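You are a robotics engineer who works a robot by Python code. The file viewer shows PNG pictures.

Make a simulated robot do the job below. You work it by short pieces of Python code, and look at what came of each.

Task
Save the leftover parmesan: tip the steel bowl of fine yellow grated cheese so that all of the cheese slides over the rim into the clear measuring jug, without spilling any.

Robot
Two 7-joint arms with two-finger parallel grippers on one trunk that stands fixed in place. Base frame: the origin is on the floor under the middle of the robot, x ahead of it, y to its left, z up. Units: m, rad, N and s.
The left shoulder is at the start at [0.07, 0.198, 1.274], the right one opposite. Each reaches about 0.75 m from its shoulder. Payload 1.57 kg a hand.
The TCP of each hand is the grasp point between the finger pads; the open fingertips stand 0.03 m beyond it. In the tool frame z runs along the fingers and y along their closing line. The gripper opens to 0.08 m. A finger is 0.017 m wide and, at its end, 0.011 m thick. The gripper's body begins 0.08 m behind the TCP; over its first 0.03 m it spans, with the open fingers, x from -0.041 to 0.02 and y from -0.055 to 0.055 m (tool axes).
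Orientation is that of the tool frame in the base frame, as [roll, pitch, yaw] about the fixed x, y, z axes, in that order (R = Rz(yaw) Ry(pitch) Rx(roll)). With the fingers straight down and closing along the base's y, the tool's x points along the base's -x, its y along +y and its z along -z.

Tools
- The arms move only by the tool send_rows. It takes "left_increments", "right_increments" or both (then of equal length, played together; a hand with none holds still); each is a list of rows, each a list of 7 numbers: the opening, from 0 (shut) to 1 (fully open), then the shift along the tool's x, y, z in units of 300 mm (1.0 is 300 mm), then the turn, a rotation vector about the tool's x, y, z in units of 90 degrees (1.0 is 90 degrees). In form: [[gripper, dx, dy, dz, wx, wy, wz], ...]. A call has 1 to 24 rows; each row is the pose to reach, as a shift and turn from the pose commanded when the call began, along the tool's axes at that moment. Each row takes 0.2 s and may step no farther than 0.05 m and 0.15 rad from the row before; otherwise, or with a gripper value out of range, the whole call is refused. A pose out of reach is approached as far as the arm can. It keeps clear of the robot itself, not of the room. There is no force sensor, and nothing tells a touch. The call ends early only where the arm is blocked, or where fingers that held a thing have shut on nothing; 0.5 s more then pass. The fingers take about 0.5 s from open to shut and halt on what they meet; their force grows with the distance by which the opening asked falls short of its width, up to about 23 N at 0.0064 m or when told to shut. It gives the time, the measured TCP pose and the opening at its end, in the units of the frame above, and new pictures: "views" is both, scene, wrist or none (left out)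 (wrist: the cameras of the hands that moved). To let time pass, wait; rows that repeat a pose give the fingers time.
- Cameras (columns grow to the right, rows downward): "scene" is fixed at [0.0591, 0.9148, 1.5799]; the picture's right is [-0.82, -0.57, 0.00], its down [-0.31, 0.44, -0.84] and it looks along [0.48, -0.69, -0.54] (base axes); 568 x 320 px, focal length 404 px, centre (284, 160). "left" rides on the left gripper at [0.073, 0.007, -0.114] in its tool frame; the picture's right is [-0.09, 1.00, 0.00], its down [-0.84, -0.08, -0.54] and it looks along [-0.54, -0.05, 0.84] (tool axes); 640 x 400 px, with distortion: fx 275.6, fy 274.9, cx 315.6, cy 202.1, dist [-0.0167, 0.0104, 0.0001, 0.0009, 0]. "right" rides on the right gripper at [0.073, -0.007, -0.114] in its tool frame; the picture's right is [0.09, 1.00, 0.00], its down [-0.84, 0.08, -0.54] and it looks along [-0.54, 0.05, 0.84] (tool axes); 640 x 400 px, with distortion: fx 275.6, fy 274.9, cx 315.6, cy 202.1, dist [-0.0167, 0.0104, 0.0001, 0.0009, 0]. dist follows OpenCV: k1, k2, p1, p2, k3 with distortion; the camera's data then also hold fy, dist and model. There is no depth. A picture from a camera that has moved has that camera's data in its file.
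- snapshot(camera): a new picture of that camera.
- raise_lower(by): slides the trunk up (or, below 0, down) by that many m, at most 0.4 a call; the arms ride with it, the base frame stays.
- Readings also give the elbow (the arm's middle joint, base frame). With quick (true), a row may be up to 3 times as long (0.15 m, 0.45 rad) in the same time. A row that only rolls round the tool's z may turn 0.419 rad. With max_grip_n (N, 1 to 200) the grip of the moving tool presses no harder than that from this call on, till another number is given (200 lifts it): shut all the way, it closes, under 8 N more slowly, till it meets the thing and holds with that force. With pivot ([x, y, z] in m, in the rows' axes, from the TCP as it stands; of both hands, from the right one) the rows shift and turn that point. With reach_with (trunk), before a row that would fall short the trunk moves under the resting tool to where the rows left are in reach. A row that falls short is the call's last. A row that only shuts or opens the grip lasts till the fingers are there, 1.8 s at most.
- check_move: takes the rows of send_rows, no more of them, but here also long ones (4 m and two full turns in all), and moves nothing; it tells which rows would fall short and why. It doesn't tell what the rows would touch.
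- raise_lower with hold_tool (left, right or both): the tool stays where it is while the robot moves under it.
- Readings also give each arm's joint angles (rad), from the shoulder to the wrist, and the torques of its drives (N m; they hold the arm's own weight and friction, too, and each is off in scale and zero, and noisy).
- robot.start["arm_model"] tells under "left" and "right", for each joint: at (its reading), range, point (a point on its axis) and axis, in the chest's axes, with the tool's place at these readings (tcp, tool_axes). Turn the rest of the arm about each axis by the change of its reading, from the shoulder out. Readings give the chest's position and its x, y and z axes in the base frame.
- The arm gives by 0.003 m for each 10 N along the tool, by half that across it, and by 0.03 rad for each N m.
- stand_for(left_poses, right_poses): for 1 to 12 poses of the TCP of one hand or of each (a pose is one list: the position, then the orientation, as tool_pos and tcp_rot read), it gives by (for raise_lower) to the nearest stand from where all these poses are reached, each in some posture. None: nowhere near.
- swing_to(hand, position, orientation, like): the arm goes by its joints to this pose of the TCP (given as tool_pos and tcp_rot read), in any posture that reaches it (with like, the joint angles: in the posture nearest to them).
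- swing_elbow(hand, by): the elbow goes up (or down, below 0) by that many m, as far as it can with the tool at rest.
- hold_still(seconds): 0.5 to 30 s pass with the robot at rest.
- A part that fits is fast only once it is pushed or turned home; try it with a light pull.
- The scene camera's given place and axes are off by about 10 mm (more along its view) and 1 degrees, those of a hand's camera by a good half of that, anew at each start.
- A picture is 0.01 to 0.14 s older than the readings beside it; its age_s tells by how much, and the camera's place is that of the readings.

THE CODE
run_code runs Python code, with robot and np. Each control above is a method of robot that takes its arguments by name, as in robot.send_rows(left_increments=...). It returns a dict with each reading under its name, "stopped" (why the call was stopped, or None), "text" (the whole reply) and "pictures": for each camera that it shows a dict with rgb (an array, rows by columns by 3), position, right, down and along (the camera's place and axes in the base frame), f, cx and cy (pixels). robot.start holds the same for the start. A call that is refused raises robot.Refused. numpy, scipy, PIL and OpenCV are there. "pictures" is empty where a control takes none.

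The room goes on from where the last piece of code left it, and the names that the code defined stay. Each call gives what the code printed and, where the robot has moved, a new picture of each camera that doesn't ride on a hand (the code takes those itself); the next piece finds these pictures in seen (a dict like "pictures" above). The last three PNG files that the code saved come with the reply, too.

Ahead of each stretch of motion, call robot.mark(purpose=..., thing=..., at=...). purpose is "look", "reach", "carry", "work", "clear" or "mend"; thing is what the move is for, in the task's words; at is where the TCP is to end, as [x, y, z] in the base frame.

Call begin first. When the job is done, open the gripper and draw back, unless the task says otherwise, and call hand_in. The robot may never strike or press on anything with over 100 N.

Request:
begin()

```text
The code runs in /workdir/runs/start0.
clock: 0.0
left_tool_pos: [0.2745, 0.3885, 1.2928]
left_tcp_rot: [-3.14, 0.001, 3.14]
left_gripper_width: 0.0801
left_joint angles: [0.796, 2.051, -0.113, 2.073, 2.272, -1.988, 0.428]
left_joint torques: [1.84, 3.92, 6.93, -2.27, -0.87, -0.04, 0.0]
left_elbow: [0.0089, 0.4213, 1.3728]
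right_tool_pos: [0.33, 0.0305, 1.3464]
right_tcp_rot: [3.139, -0.002, -3.141]
right_gripper_width: 0.08
right_joint angles: [2.244, 0.243, -1.26, 1.6, 2.295, -1.943, 1.609]
right_joint torques: [7.44, 2.31, 5.78, -3.46, -0.61, -0.03, -0.01]
right_elbow: [0.2557, -0.2335, 1.4359]
trunk travel left (down, up): [-0.848, 0.092]
chest position: [0.0013, 0.0021, 1.2742]
chest axes: [[1.0, 0.0, -0.0015], [0.0, 1.0, -0.0013], [0.0015, 0.0013, 1.0]]
at 0 s; pictures: scene
```

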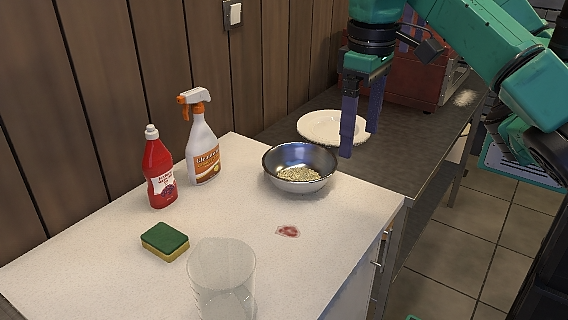

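```python
from PIL import Image
import cv2, json
print(robot.start.keys())
print(robot.start['arm_model'])
P={}
for c in ['scene','left','right']:
    r=robot.snapshot(camera=c)
    p=r['pictures'][c]; P[c]=p
    print(c,{k:v for k,v in p.items() if k!='rgb'})
    im=Image.fromarray(p['rgb']); s=3 if c=='scene' else 2
    im.resize((im.width*s,im.height*s),Image.LANCZOS).save(c+'0.png')
```

```text
dict_keys(['stopped', 'text', 'clock', 'left_tool_pos', 'left_tcp_rot', 'left_gripper_width', 'left_joint angles', 'left_joint torques', 'left_elbow', 'right_tool_pos', 'right_tcp_rot', 'right_gripper_width', 'right_joint angles', 'right_joint torques', 'right_elbow', 'trunk travel left (down, up)', 'chest position', 'chest axes', 'pictures', 'arm_model'])
{'left': {'at': [0.79535, 2.05163, -0.11362, 2.07258, 2.27155, -1.98741, 0.42761], 'range': [[-1.15192, 2.96706], [-0.40143, 2.56563], [-2.56563, 2.56563], [0.03491, 2.51327], [-2.86234, 2.86234], [-2.00713, 2.00713], [-3.00197, 3.00197]], 'point': [[0.068, 0.1319, 0.0006], [0.068, 0.1967, 0.0007], [0.0432, 0.2631, 0.025], [0.0067, 0.4195, 0.0995], [0.0847, 0.407, 0.153], [0.2697, 0.3854, 0.2318], [0.2698, 0.3856, 0.1768]], 'axis': [[0.0, -1.0, -0.0013], [0.699, -0.0009, 0.7151], [0.3307, -0.8862, -0.3244], [0.5508, 0.4604, -0.6962], [-0.8309, 0.3811, -0.4054], [-0.4153, -0.9097, -0.004], [-0.0024, -0.0033, 1.0]], 'slides': [False, False, False, False, False, False, False], 'tcp': [0.2702, 0.3861, 0.0218], 'tool_axes': [[-1.0, 0.0007, -0.0024], [0.0007, 1.0, 0.0033], [0.0024, 0.0033, -1.0]]}, 'right': {'at': [2.24519, 0.2426, -1.2596, 1.60064, 2.29458, -1.94255, 1.6085], 'range': [[-1.15192, 2.96706], [-0.40143, 2.56563], [-2.56563, 2.56563], [0.03491, 2.51327], [-2.86234, 2.86234], [-2.00713, 2.00713], [-3.00197, 3.00197]],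 'point': [[0.068, -0.1352, 0.0002], [0.068, -0.2, 0.0001], [0.1248, -0.2181, 0.0456], [0.2569, -0.2346, 0.1625], [0.2746, -0.1556, 0.2129], [0.3251, 0.0269, 0.2838], [0.3252, 0.027, 0.2288]], 'axis': [[0.0, -1.0, -0.0013], [0.6257, 0.001, -0.7801], [0.7572, -0.2411, 0.607], [-0.653, -0.2981, 0.6962], [-0.0357, 0.9304, 0.3649], [0.9993, 0.0375, 0.0022], [0.0021, 0.0018, -1.0]], 'slides': [False, False, False, False, False, False, False], 'tcp': [0.3255, 0.0273, 0.0738], 'tool_axes': [[-1.0, 0.0002, -0.0021], [0.0002, 1.0, 0.0018], [0.0021, 0.0018, -1.0]]}}
scene {'position': array([0.0591, 0.9148, 1.5799]), 'right': array([-0.8221, -0.5694,  0.    ]), 'down': array([-0.3077,  0.4442, -0.8415]), 'along': array([ 0.4791, -0.6917, -0.5403]), 'f': 403.6, 'cx': 284.0, 'cy': 160.0, 'age_s': 0.043}
left {'position': array([0.2007, 0.3969, 1.4081]), 'right': array([9.240e-02, 9.957e-01, 2.000e-04]), 'down': array([ 0.8373, -0.0778,  0.5411]), 'along': array([ 0.5388, -0.0499, -0.841 ]), 'f': 275.6, 'cx': 315.6, 'cy': 202.1, 'fy': 274.9, 'dist': array([-0.0167,  0.0104,  0.0001,  0.0009,  0.    ]), 'model': 'radial', 'age_s': 0.038}
right {'position': array([0.2567, 0.0246, 1.4609]), 'right': array([-0.0919,  0.9958, -0.0013]), 'down': array([0.8369, 0.078 , 0.5416]), 'along': array([ 0.5395,  0.0487, -0.8406]), 'f': 275.6, 'cx': 315.6, 'cy': 202.1, 'fy': 274.9, 'dist': array([-0.0167,  0.0104,  0.0001,  0.0009,  0.    ]), 'model': 'radial', 'age_s': 0.027}
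at 0 s; pictures: scene0.png, left0.png, right0.png
```

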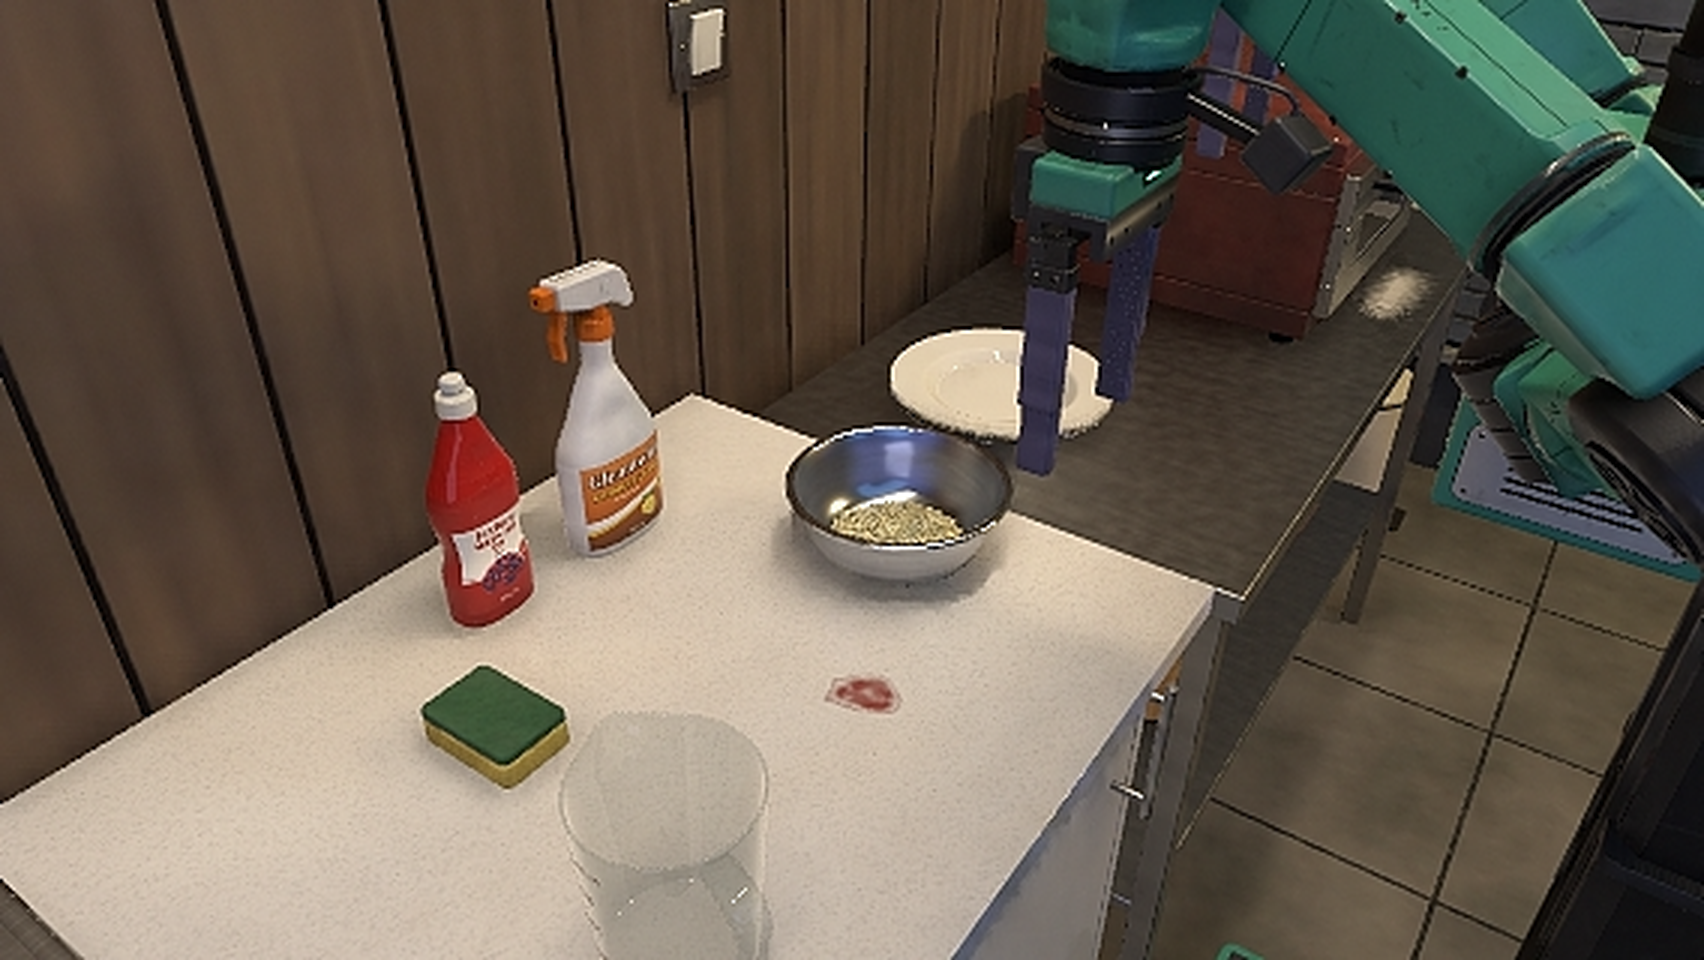

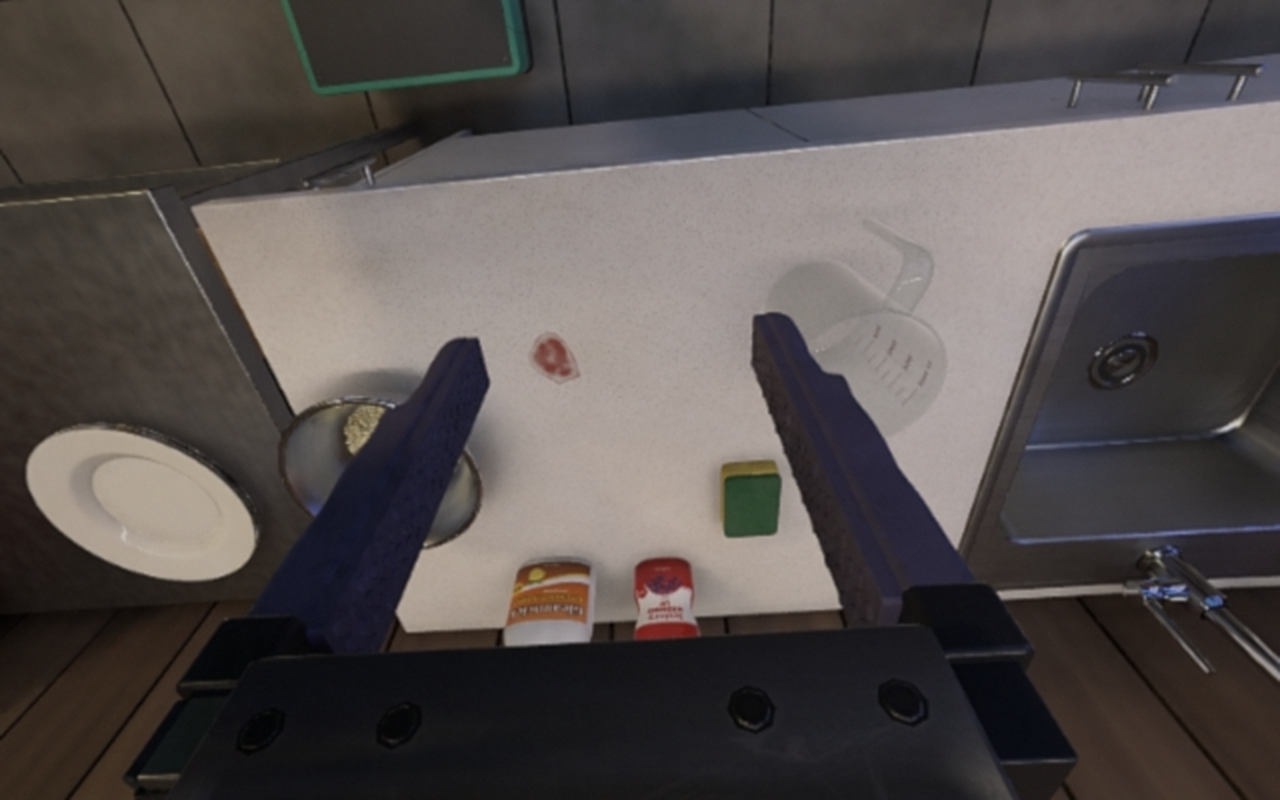

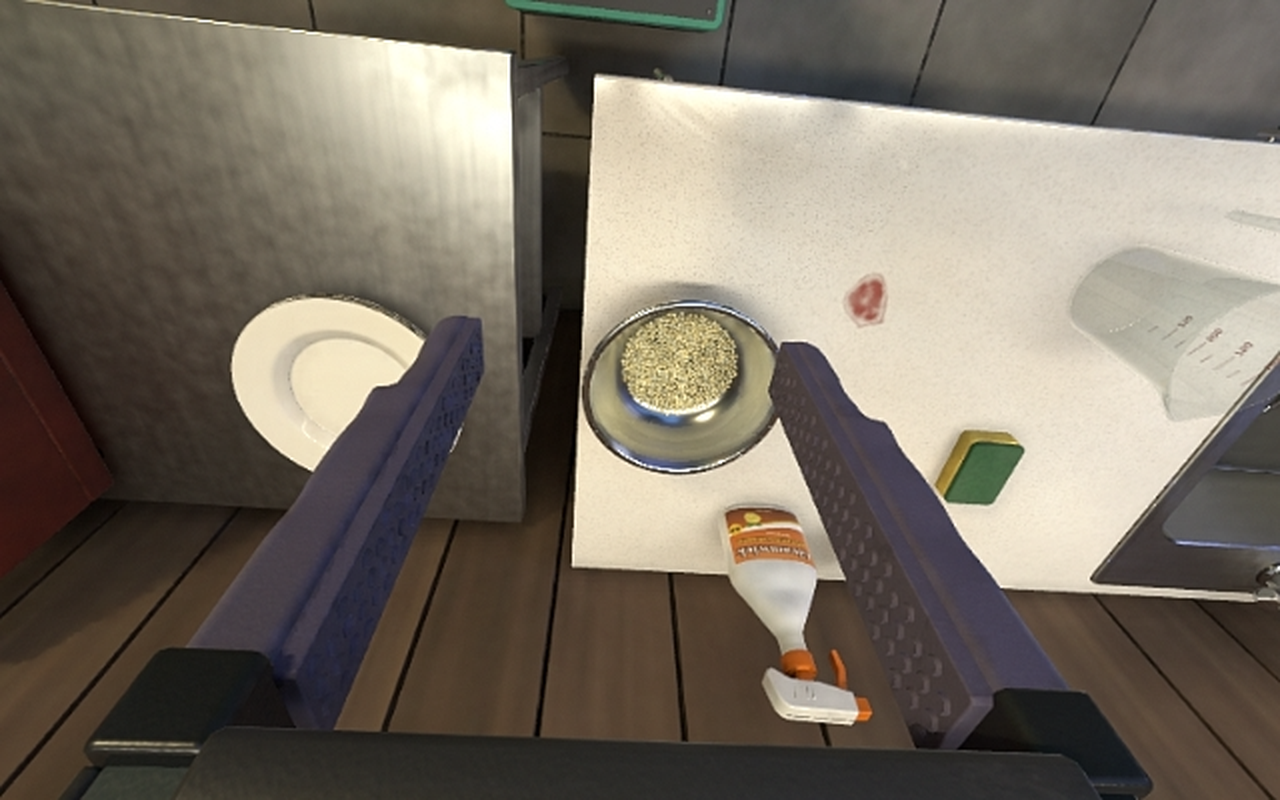

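```python
from scipy.spatial.transform import Rotation as Rot
from scipy.optimize import least_squares
def K(p): return np.array([[p['f'],0,p['cx']],[0,p.get('fy',p['f']),p['cy']],[0,0,1.]])
def Rc(p):
    M=np.array([p['right'],p['down'],p['along']],float); u,s,vt=np.linalg.svd(M); return u@vt
def ray(p,uv):
    d=np.array(p.get('dist',np.zeros(5)),float)
    n=cv2.undistortPoints(np.array([[uv]],float),K(p),d)[0,0]
    v=Rc(p).T@np.array([n[0],n[1],1]); return np.array(p['position']),v/np.linalg.norm(v)
def proj(p,X):
    X=np.atleast_2d(X).astype(float); Y=(X-p['position'])@Rc(p).T
    return cv2.projectPoints(Y,np.zeros(3),np.zeros(3),K(p),np.array(p.get('dist',np.zeros(5)),float))[0][:,0]
def tri(obs):
    A=np.zeros((3,3));b=np.zeros(3)
    for p,uv in obs:
        o,v=ray(p,uv);M=np.eye(3)-np.outer(v,v);A+=M;b+=M@o
    X=np.linalg.solve(A,b)
    return X,[np.round(proj(p,X)[0]-uv,1) for p,uv in obs]
def onz(p,uv,z):
    o,v=ray(p,uv);return o+v*(z-o[2])/v[2]
def un(uv,s): return (np.array(uv,float)+.5)/s-.5
pts={'fr':[(1213,591),(192,207),(595,75)],'br':[(694,395),(406,631),(572,567)],'stain':[(864,694),(555,357),(866,299)]}
for k,v in pts.items():
    o=[(P['scene'],un(v[0],3)),(P['left'],un(v[1],2)),(P['right'],un(v[2],2))]
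    print(k,tri(o),tri(o[1:]))
def crop(p,box,s,name,pts=None,enh=False):
    im=Image.fromarray(p['rgb']).crop(box); im=im.resize((im.width*s,im.height*s),Image.BICUBIC)
    a=np.array(im)
    if enh:
        lo,hi=enh; a=np.clip((a.astype(float)-lo)/(hi-lo)*255,0,255).astype(np.uint8)
    a=np.ascontiguousarray(a)
    if pts is not None:
        for q in pts:
            q=(np.array(q)-box[:2]+.5)*s-.5
            if np.all(np.abs(q)<1e4): cv2.circle(a,(int(round(q[0])),int(round(q[1]))),1,(255,0,0),-1)
    Image.fromarray(a).save(name)
crop(P['scene'],(250,130,350,205),10,'a.png')
crop(P['right'],(280,135,410,250),8,'b.png')
crop(P['left'],(125,180,255,285),8,'c.png')
```

```text
fr (array([ 0.28248653, -0.00706085,  0.89214805]), [array([ 3.4, -0.3]), array([3.4, 0.7]), array([-0.1,  3.7])]) (array([ 0.27796725, -0.00653506,  0.90001168]), [array([-0.5, -0.8]), array([0.1, 1. ])])
br (array([ 0.91780799, -0.00909687,  0.89464877]), [array([1.9, 0.8]), array([2.4, 2.4]), array([-1.1, -0.6])]) (array([ 0.89878073, -0.00578089,  0.90595147]), [array([0.2, 1.8]), array([-0.2, -1.9])])
stain (array([0.46512453, 0.29727608, 0.8956887 ]), [array([3.6, 0.9]), array([2.7, 1. ]), array([-1.3,  2.4])]) (array([0.45661975, 0.29387708, 0.90524484]), [array([-0.1, -0.3]), array([0. , 0.3])])
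at 0 s; pictures: a.png, b.png, c.png
```

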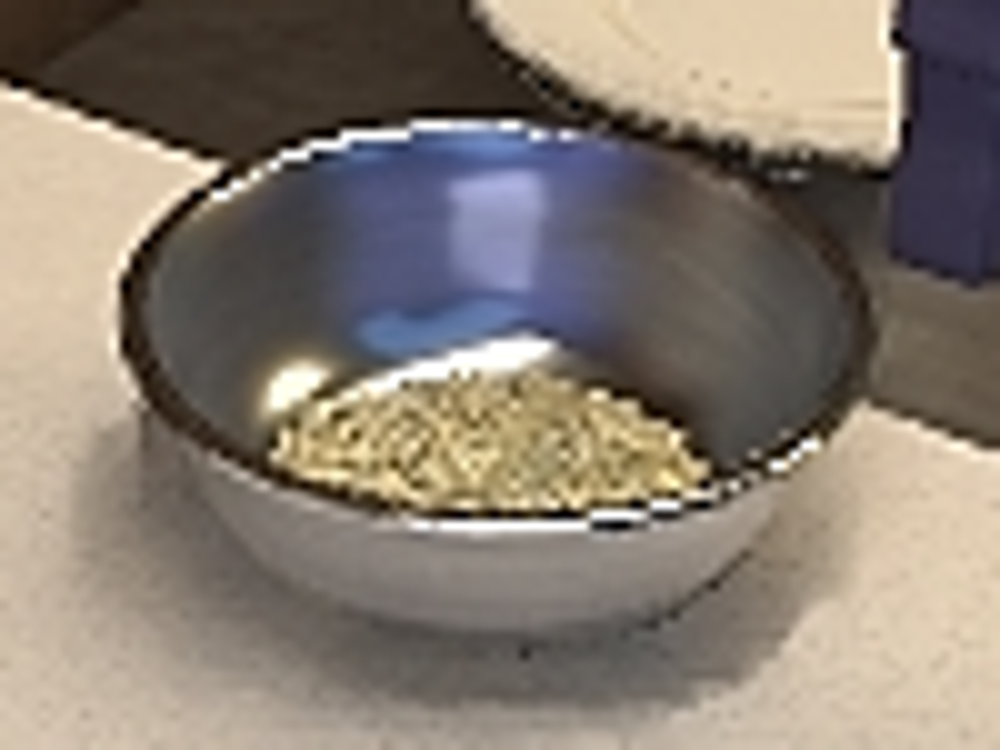

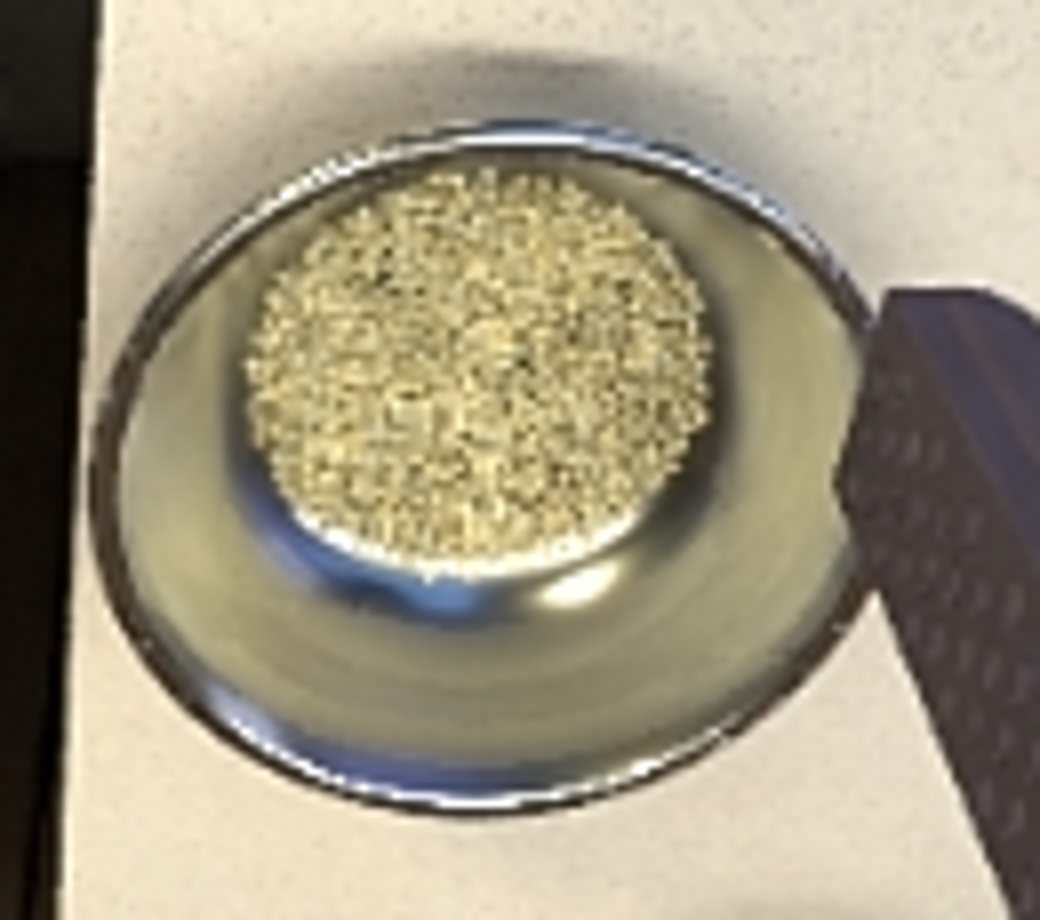

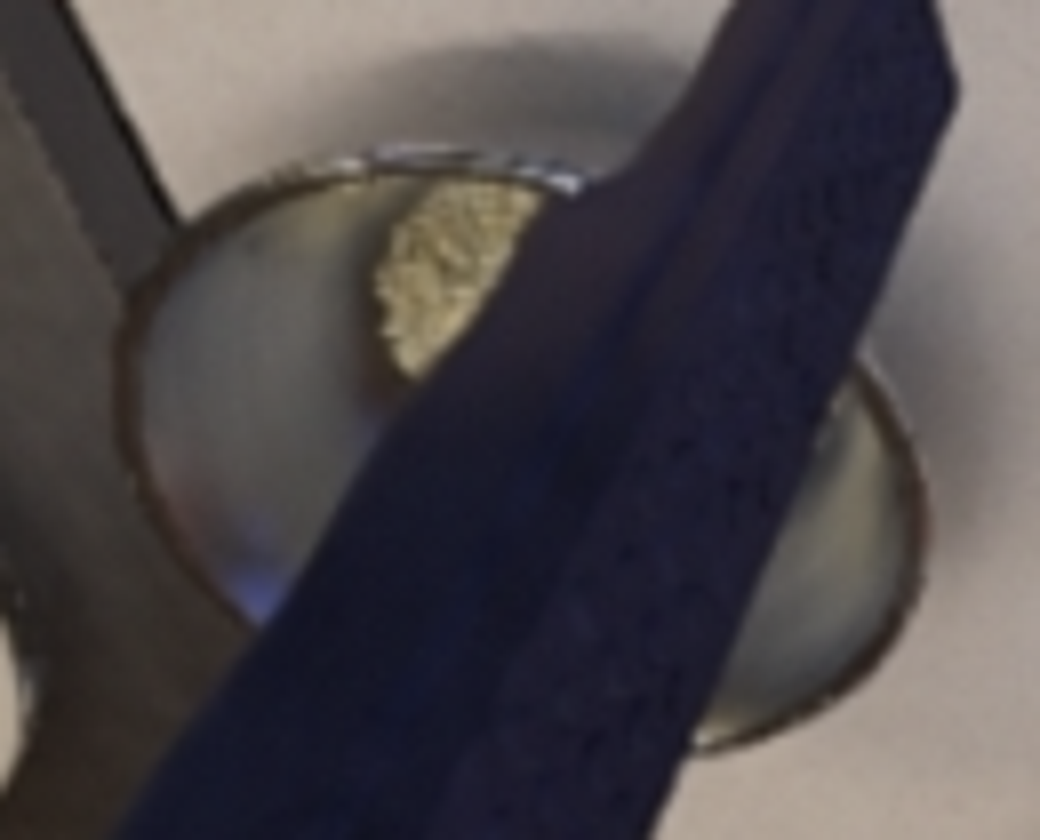

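```python
crop(P['scene'],(170,220,280,320),9,'a.png',enh=(110,220))
crop(P['right'],(520,90,640,225),8,'b.png',enh=(130,255))
crop(P['left'],(370,100,490,230),8,'c.png',enh=(90,190))
```

```text
at 0 s; pictures: a.png, b.png, c.png
```

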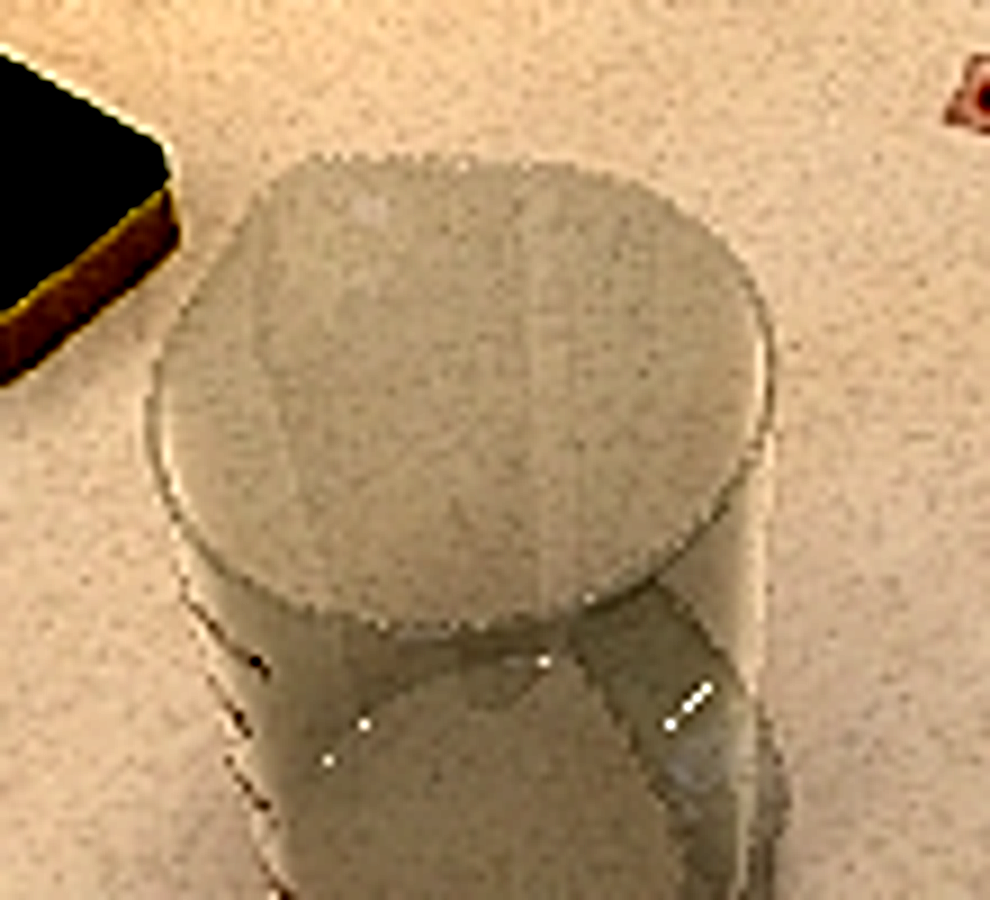

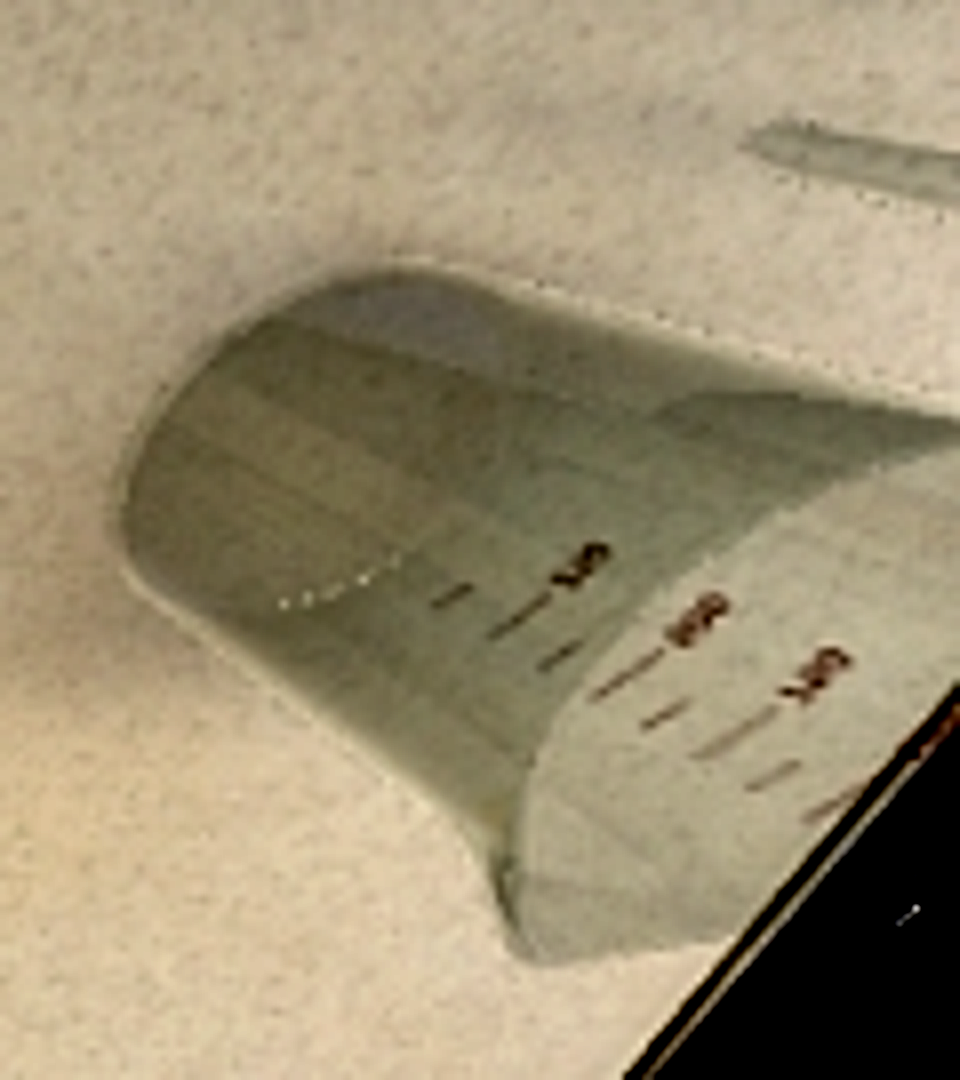

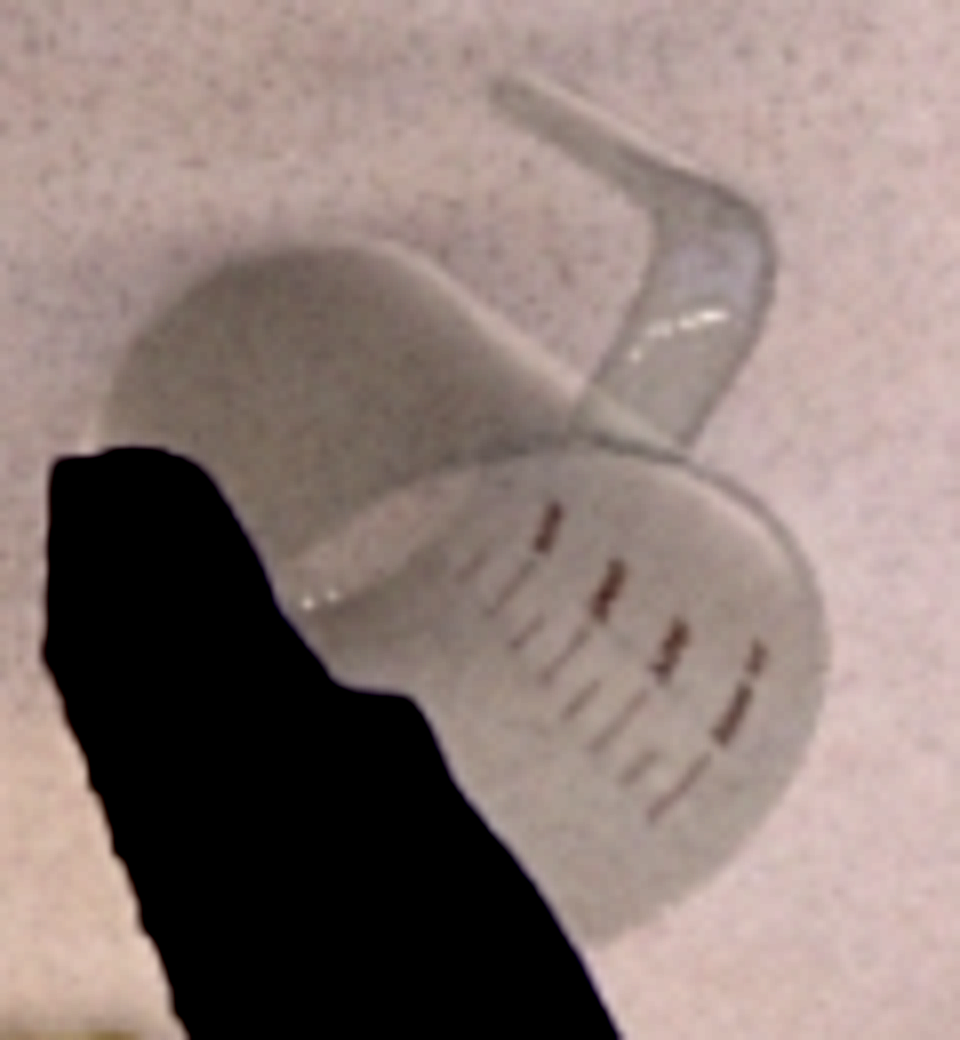

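```python
def cp(l,box,s): return [un(q,s)+np.array(box) for q in l]
bowl_obs={'scene':cp([(117,310),(150,240),(220,180),(320,137),(460,118),(600,127),(720,162),(820,225),(878,320),(860,400),(790,465),(690,512),(530,534),(380,521),(260,482),(165,415),(128,360)],(250,130),10),
'right':cp([(88,470),(110,365),(190,255),(320,163),(440,125),(530,118),(650,138),(770,195),(860,300),(870,595),(790,695),(650,783),(480,818),(330,795),(200,722),(115,600)],(280,135),8),
'left':cp([(112,380),(130,295),(200,218),(300,165),(420,145),(540,160),(135,500),(190,590),(240,635),(870,365),(915,445),(932,530),(910,630),(830,715),(720,755)],(125,180),8)}
jug_obs={'scene':cp([(146,420),(165,510),(230,580),(320,622),(430,636),(540,622),(650,580),(735,505),(773,410),(768,320),(720,235),(640,180),(160,360)],(170,220),9),
'right':cp([(950,448),(850,480),(760,525),(680,578),(610,645),(555,715)],(520,90),8),
'left':cp([(300,555),(380,495),(480,450),(580,436),(690,458),(780,520),(825,610),(828,700),(790,790),(720,870),(620,935)],(370,100),8)}
jugb_obs={'right':cp([(110,520),(130,440),(190,365),(270,300),(350,265)],(520,90),8),'left':cp([(98,430),(120,355),(180,290),(250,252),(330,240)],(370,100),8)}
cheese_obs={'right':cp([(245,380),(275,280),(360,205),(480,172),(600,195),(685,270),(712,370),(680,465),(600,535),(470,570),(350,540),(275,470)],(280,135),8),
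'scene':cp([(272,450),(330,405),(420,378),(500,370),(600,390),(680,430),(710,470)],(250,130),10),
'left':cp([(430,190),(390,235),(376,290),(390,345),(415,378)],(125,180),8)}
cams=['scene','left','right']
def adj(p,d):
    q=dict(p);R=Rot.from_rotvec(d[3:6]).as_matrix();M=Rc(p)@R.T
    q['position']=np.array(p['position'])+d[:3];q['right'],q['down'],q['along']=M;return q
def circ_res(p,uvs,c):
    th=np.linspace(0,2*np.pi,361)
    C=proj(p,np.c_[c[0]+c[3]*np.cos(th),c[1]+c[3]*np.sin(th),np.full(len(th),c[2])])
    out=[]
    for u in uvs:
        i=np.argmin(((C[:-1]+C[1:])/2-u).__pow__(2).sum(1));t=C[i+1]-C[i];t/=np.linalg.norm(t);d=u-C[i];out.append(t[0]*d[1]-t[1]*d[0])
    return out
ptobs={k:{'scene':un(v[0],3),'left':un(v[1],2),'right':un(v[2],2)} for k,v in pts.items()}
free={'spout':{'scene':cp([(305,160)],(170,220),9)[0],'right':cp([(530,962)],(520,90),8)[0]},
'htip':{'left':cp([(492,88)],(370,100),8)[0],'right':cp([(755,135)],(520,90),8)[0]},
'sponge':{'scene':un((494,714),3),'left':un((751,505),2),'right':un((984,473),2)}}
tips=[([0.2745,0.3885+.0455,1.2628],un((1035,468),3)),([0.2745,0.3885-.0455,1.2628],un((1113,396),3))]
def res(x):
    C={c:adj(P[c],x[6*i:6*i+6]) for i,c in enumerate(cams)}
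    r=[]
    for i,c in enumerate(cams):
        k=1 if c=='scene' else .55
        r+=list(x[6*i:6*i+3]/(.007*k))+list(x[6*i+3:6*i+6]/(.011*k))
    z=x[18]
    for j,k in enumerate(ptobs):
        for c,u in ptobs[k].items(): r+=list((proj(C[c],[x[19+2*j],x[20+2*j],z])[0]-u)/.6)
    for o,cc in [(bowl_obs,x[25:29]),(jug_obs,x[29:33]),(jugb_obs,[x[29],x[30],z,x[33]]),(cheese_obs,[x[25],x[26],x[34],x[35]])]:
        for c,u in o.items(): r+=list(np.array(circ_res(C[c],u,cc))/.8)
    for j,k in enumerate(free):
        for c,u in free[k].items(): r+=list((proj(C[c],x[36+3*j:39+3*j])[0]-u)/1.)
    for X,u in tips: r+=list((proj(C['scene'],X)[0]-u)/1.5)
    return np.array(r)
x0=np.r_[np.zeros(18),.9,.28,0,.9,0,.46,.29,.55,.1,.96,.09,.43,.57,1.05,.06,.05,.91,.05,.5,.55,1.05,.35,.6,.95,.65,.5,.93]
s=least_squares(res,x0,x_scale=.01);x=s.x
sd=np.sqrt(np.diag(np.linalg.inv(s.jac.T@s.jac)))
np.set_printoptions(precision=4,suppress=True,linewidth=150)
print(s.cost,len(s.fun));print(x[:18].reshape(3,6));print('z',x[18],sd[18],x[19:25]);print('bowl',x[25:29],sd[25:29]);print('jug',x[29:34],sd[29:34]);print('cheese',x[34:36]);print(x[36:].reshape(-1,3))
C={c:adj(P[c],x[6*i:6*i+6]) for i,c in enumerate(cams)}
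X0=x.copy()
def circ(c,n=90):
    th=np.linspace(0,2*np.pi,n);return np.c_[c[0]+c[3]*np.cos(th),c[1]+c[3]*np.sin(th),np.full(n,c[2])]
crop(P['scene'],(250,130,350,205),10,'a.png',proj(C['scene'],np.r_[circ(x[25:29]),circ([x[25],x[26],x[18],.05]),circ([x[25],x[26],x[18]+.02,.07])]))
for n,u in [('spray',(612,535)),('soap',(490,605))]: print(n,onz(C['scene'],un(u,3),x[18]))
print(tri([(C['scene'],un((590,268),3)),(C['right'],un((810,718),2))]))
```

```text
20.520341666212214 166
[[ 0.0048 -0.0053  0.0061 -0.0024  0.0149 -0.0036]
 [-0.0031  0.0014  0.0052  0.0032 -0.0026  0.0043]
 [ 0.0029 -0.001  -0.0046  0.0031 -0.0008 -0.0043]]
z 0.8994592183915457 0.004556216274537211 [ 0.2799 -0.0061  0.909  -0.0078  0.4624  0.2951]
bowl [0.5552 0.1044 0.9716 0.1055] [0.0036 0.0037 0.0039 0.0009]
jug [0.4286 0.5599 1.0493 0.0607 0.0486] [0.0028 0.0028 0.0034 0.0007 0.0012]
cheese [0.9068 0.0653]
[[0.4962 0.5337 1.0494]
 [0.3382 0.5863 0.9325]
 [0.6647 0.5015 0.9284]]
spray [0.7885 0.2506 0.8995]
soap [0.8015 0.3916 0.8995]
(array([0.7855, 0.2434, 1.175 ]), [array([-0.1, -0.2]), array([-0. , -0.3])])
at 0 s; pictures: a.png
```

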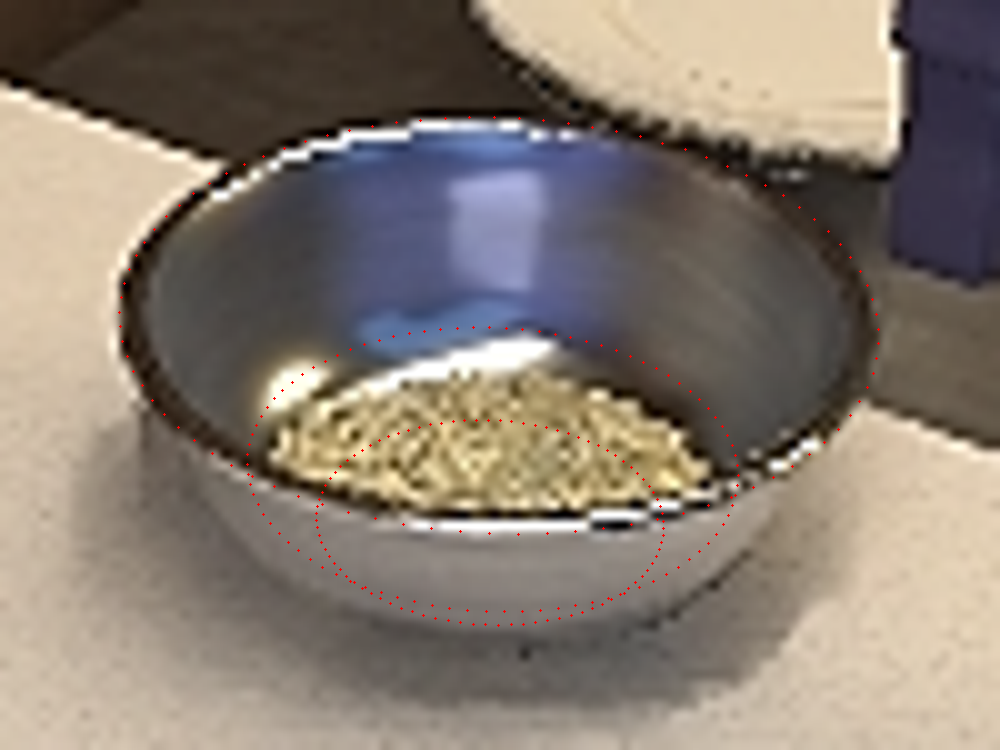

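```python
acc=[robot.snapshot(camera='scene')['pictures']['scene']['rgb'].astype(float) for _ in range(4)]
pp=dict(P['scene']);pp['rgb']=np.mean(acc,0).astype(np.uint8)
crop(pp,(255,155,345,205),16,'a.png',enh=(50,190))
sil=cp([(150,415),(175,455),(205,505),(240,550),(290,590),(360,620),(440,635),(520,637),(600,627),(680,598),(740,560),(785,510),(820,460)],(250,130),10)
for z in np.arange(.9,.975,.005):
    d=[np.linalg.norm(onz(C['scene'],u,z)[:2]-X0[25:27]) for u in sil]
    print(round(z,3),np.round(min(d[:7]),4),np.round(min(d[7:]),4),np.argmin(d))
```

```text
0.9 0.0577 0.0565 7
0.905 0.0641 0.0629 7
0.91 0.0704 0.0693 7
0.915 0.0767 0.0757 7
0.92 0.0831 0.0807 9
0.925 0.0865 0.0848 10
0.93 0.0889 0.0876 11
0.935 0.0918 0.0898 11
0.94 0.0935 0.0925 11
0.945 0.0955 0.0946 12
0.95 0.098 0.0964 12
0.955 0.1005 0.0986 12
0.96 0.1026 0.1013 12
0.965 0.1051 0.1044 12
0.97 0.108 0.1079 12
at 0 s; pictures: a.png
```

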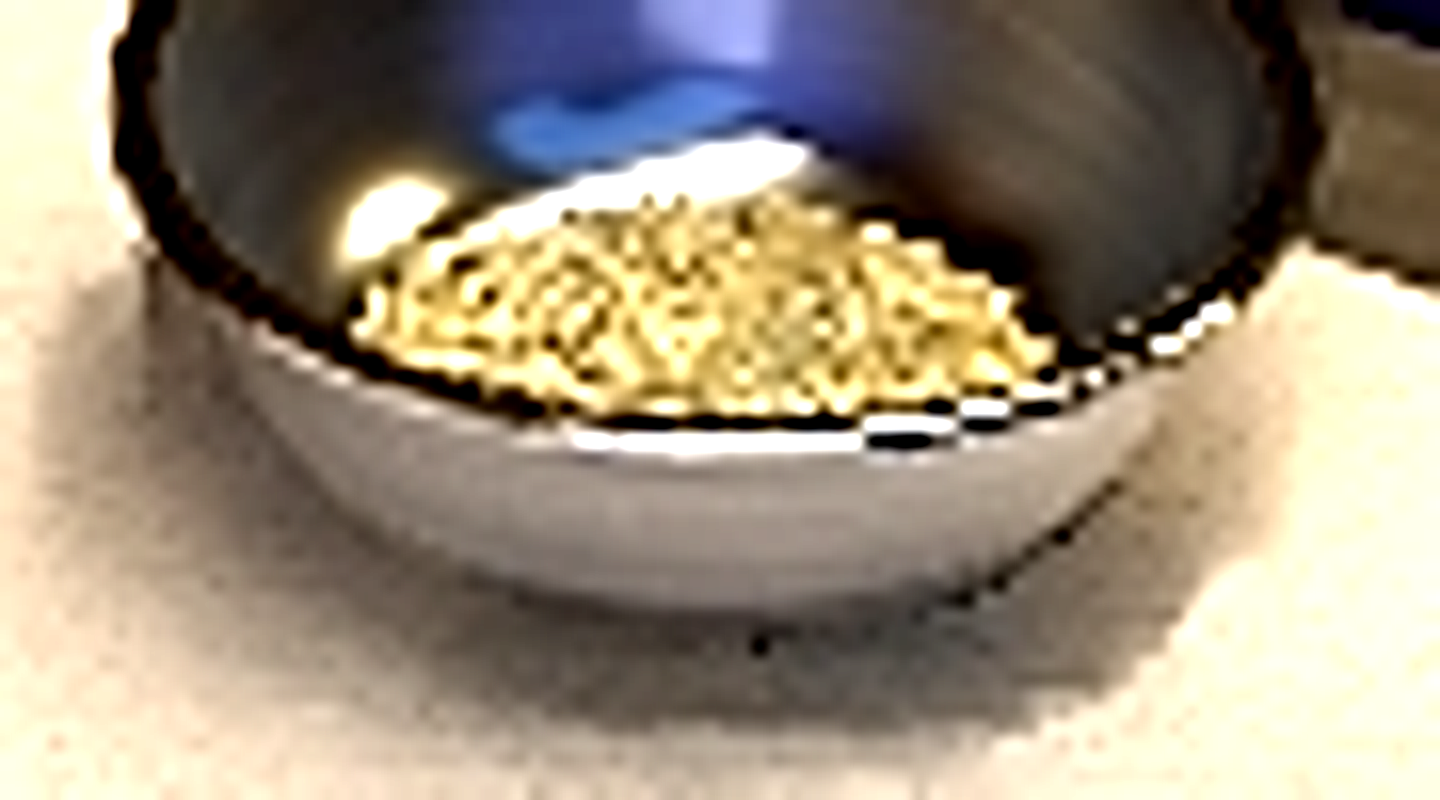

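```python
AM=robot.start['arm_model']['left']
at=np.array(AM['at']);rng=np.array(AM['range']);JP=np.array(AM['point']);JA=np.array(AM['axis']);JA/=np.linalg.norm(JA,axis=1)[:,None]
chest0=np.array(robot.start['chest position']);CA=np.array(robot.start['chest axes']).T
TA=np.array(AM['tool_axes']).T; TP=np.array(AM['tcp'])
def rv(a,t):
    k=np.array([[0,-a[2],a[1]],[a[2],0,-a[0]],[-a[1],a[0],0]]);return np.eye(3)+np.sin(t)*k+(1-np.cos(t))*k@k
def fk(q,dz=0,full=False):
    R=CA.copy();t=chest0+np.array([0,0,dz]);ps=[];ax=[]
    for i in range(7):
        ps.append(R@JP[i]+t);ax.append(R@JA[i])
        Ri=rv(JA[i],q[i]-at[i]);t=t+R@(JP[i]-Ri@JP[i]);R=R@Ri
    p=R@TP+t
    return (p,R@TA,np.array(ps),np.array(ax)) if full else (p,R@TA)
def logR(R):
    return cv2.Rodrigues(R)[0][:,0]
mid=rng.mean(1);half=(rng[:,1]-rng[:,0])/2
def ik(p,R,q,dz=0,it=25,ns=.15):
    q=q.copy()
    for k in range(it):
        pc,Rk,ps,ax=fk(q,dz,True)
        e=np.r_[p-pc,.3*logR(R@Rk.T)]
        J=np.r_[np.cross(ax,pc-ps).T,.3*ax.T]
        u=(q-mid)/half
        g=-ns*u**7*(k<it-6)
        w=np.ones(7)
        for _ in range(2):
            Jw=J*w;Ji=Jw.T@np.linalg.inv(Jw@Jw.T+1e-5*np.eye(6))
            dq=w*(Ji@e+(g-Ji@Jw@g))
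            bad=((q>=rng[:,1]-1e-6)&(dq>0))|((q<=rng[:,0]+1e-6)&(dq<0))
            if not bad.any():break
            w[bad]=0
        dq*=min(1,.3/(np.abs(dq).max()+1e-9));q=np.clip(q+dq,rng[:,0],rng[:,1])
    pc,Rk=fk(q,dz);return q,np.linalg.norm(np.r_[p-pc,.3*logR(R@Rk.T)])
D=np.radians
Rz=lambda a:rv(np.array([0,0,1.]),a)
BC=X0[25:28].copy();JC=X0[29:32].copy();RB=.1025
def grasp_local(flip,gam=D(19),depth=.005):
    # bowl frame: origin rim centre, grasp on +x
    z=np.array([-np.sin(gam),0,-np.cos(gam)]);y=flip*np.array([np.cos(gam),0,-np.sin(gam)]);xx=np.cross(y,z)
    return np.array([RB,0,0])+depth*z,np.c_[xx,y,z]
def bowl_pour(pd,phi,th,lip):
    # pd: pour azimuth, phi: azimuth of grasp from the lip
    R=Rz(pd)@rv(np.array([0,1.,0]),th)
    return lip-R@np.array([RB,0,0]),R@Rz(phi)
def lip_at(pd,th):
    t=np.degrees(th)
    back=np.interp(t,[0,40,65,125],[.06,.03,.02,.012]);h=np.interp(t,[0,40,65,85,125],[.08,.05,.025,.01,.006])
    return JC+np.array([-back*np.cos(pd),-back*np.sin(pd),h])
def tool(b,g): return b[0]+b[1]@g[0],b[1]@g[1]
def marg(q): return np.minimum(q-rng[:,0],rng[:,1]-q)
print(fk(at))
# quick wrist reach screen
sh=chest0+JP[1]
for dz in [0,.08]:
  print('dz',dz,'rows pd, cols phi',list(range(90,271,15)))
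  for pd in range(0,360,15):
    out=[]
    for phi in range(90,271,15):
        d=[]
        for th in range(30,126,10):
            p,R=tool(bowl_pour(D(pd),D(phi),D(th),lip_at(D(pd),D(th))),grasp_local(1))
            d.append(np.linalg.norm(p-.21*R[:,2]-sh-[0,0,dz]))
        out.append('%.2f'%max(d) if max(d)<.545 else ' -- ')
    print('%4d'%pd,' '.join(out))
```

```text
(array([0.2715, 0.3882, 1.2951]), array([[-1.    ,  0.0007,  0.0009],
       [ 0.0007,  1.    ,  0.002 ],
       [-0.0009,  0.002 , -1.    ]]))
dz 0 rows pd, cols phi [90, 105, 120, 135, 150, 165, 180, 195, 210, 225, 240, 255, 270]
   0  --   --   --   --   --   --   --   --   --   --   --   --   -- 
  15  --   --   --   --   --   --   --   --   --   --   --   --   -- 
  30  --   --   --   --   --   --   --   --   --   --   --   --   -- 
  45  --   --   --   --   --   --   --   --   --   --   --   --   -- 
  60  --   --   --   --   --   --   --   --   --   --   --   --   -- 
  75  --   --   --   --   --   --   --   --   --   --   --   --   -- 
  90  --   --   --   --   --   --   --   --   --   --   --   --   -- 
 105  --   --   --   --   --   --   --   --   --   --   --   --   -- 
 120 0.52 0.52 0.54  --   --   --   --   --   --   --   --   --   -- 
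 135 0.46 0.46 0.47 0.49 0.52  --   --   --   --   --   --   --   -- 
 150 0.40 0.39 0.43 0.47 0.51  --   --   --   --   --   --   --   -- 
 165 0.40 0.43 0.47 0.52  --   --   --   --   --   --   --   --   -- 
 180 0.44 0.48 0.52  --   --   --   --   --   --   --   --   --   -- 
 195 0.48 0.52  --   --   --   --   --   --   --   --   --   --   -- 
 210 0.52  --   --   --   --   --   --   --   --   --   --   --   -- 
 225  --   --   --   --   --   --   --   --   --   --   --   --   -- 
 240  --   --   --   --   --   --   --   --   --   --   --   --  0.53
 255  --   --   --   --   --   --   --   --   --   --   --  0.52 0.48
 270  --   --   --   --   --   --   --   --   --   --  0.52 0.48 0.44
 285  --   --   --   --   --   --   --   --   --  0.52 0.47 0.43 0.40
 300  --   --   --   --   --   --   --   --  0.51 0.47 0.43 0.39 0.40
 315  --   --   --   --   --   --   --   --  0.52 0.49 0.47 0.45 0.46
 330  --   --   --   --   --   --   --   --   --   --  0.54 0.52 0.52
 345  --   --   --   --   --   --   --   --   --   --   --   --   -- 
dz 0.08 rows pd, cols phi [90, 105, 120, 135, 150, 165, 180, 195, 210, 225, 240, 255, 270]
   0  --   --   --   --   --   --   --   --   --   --   --   --   -- 
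  15  --   --   --   --   --   --   --   --   --   --   --   --   -- 
  30  --   --   --   --   --   --   --   --   --   --   --   --   -- 
  45  --   --   --   --   --   --   --   --   --   --   --   --   -- 
  60  --   --   --   --   --   --   --   --   --   --   --   --   -- 
  75  --   --   --   --   --   --   --   --   --   --   --   --   -- 
  90  --   --   --   --   --   --   --   --   --   --   --   --   -- 
 105  --   --   --   --   --   --   --   --   --   --   --   --   -- 
 120  --   --   --   --   --   --   --   --   --   --   --   --   -- 
 135 0.50 0.49 0.50 0.51 0.54  --   --   --   --   --   --   --   -- 
 150 0.45 0.44 0.43 0.46 0.50 0.54  --   --   --   --   --   --   -- 
 165 0.41 0.42 0.46 0.50  --   --   --   --   --   --   --   --   -- 
 180 0.43 0.47 0.51  --   --   --   --   --   --   --   --   --   -- 
 195 0.48 0.52  --   --   --   --   --   --   --   --   --   --   -- 
 210 0.52  --   --   --   --   --   --   --   --   --   --   --   -- 
 225  --   --   --   --   --   --   --   --   --   --   --   --   -- 
 240  --   --   --   --   --   --   --   --   --   --   --   --  0.52
 255  --   --   --   --   --   --   --   --   --   --   --  0.52 0.48
 270  --   --   --   --   --   --   --   --   --   --  0.51 0.47 0.44
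 285  --   --   --   --   --   --   --   --   --  0.51 0.46 0.43 0.41
 300  --   --   --   --   --   --   --  0.54 0.50 0.46 0.43 0.44 0.45
 315  --   --   --   --   --   --   --   --  0.54 0.51 0.50 0.49 0.50
 330  --   --   --   --   --   --   --   --   --   --   --   --   -- 
 345  --   --   --   --   --   --   --   --   --   --   --   --   --
at 0 s; pictures: none, as the robot has not moved
```

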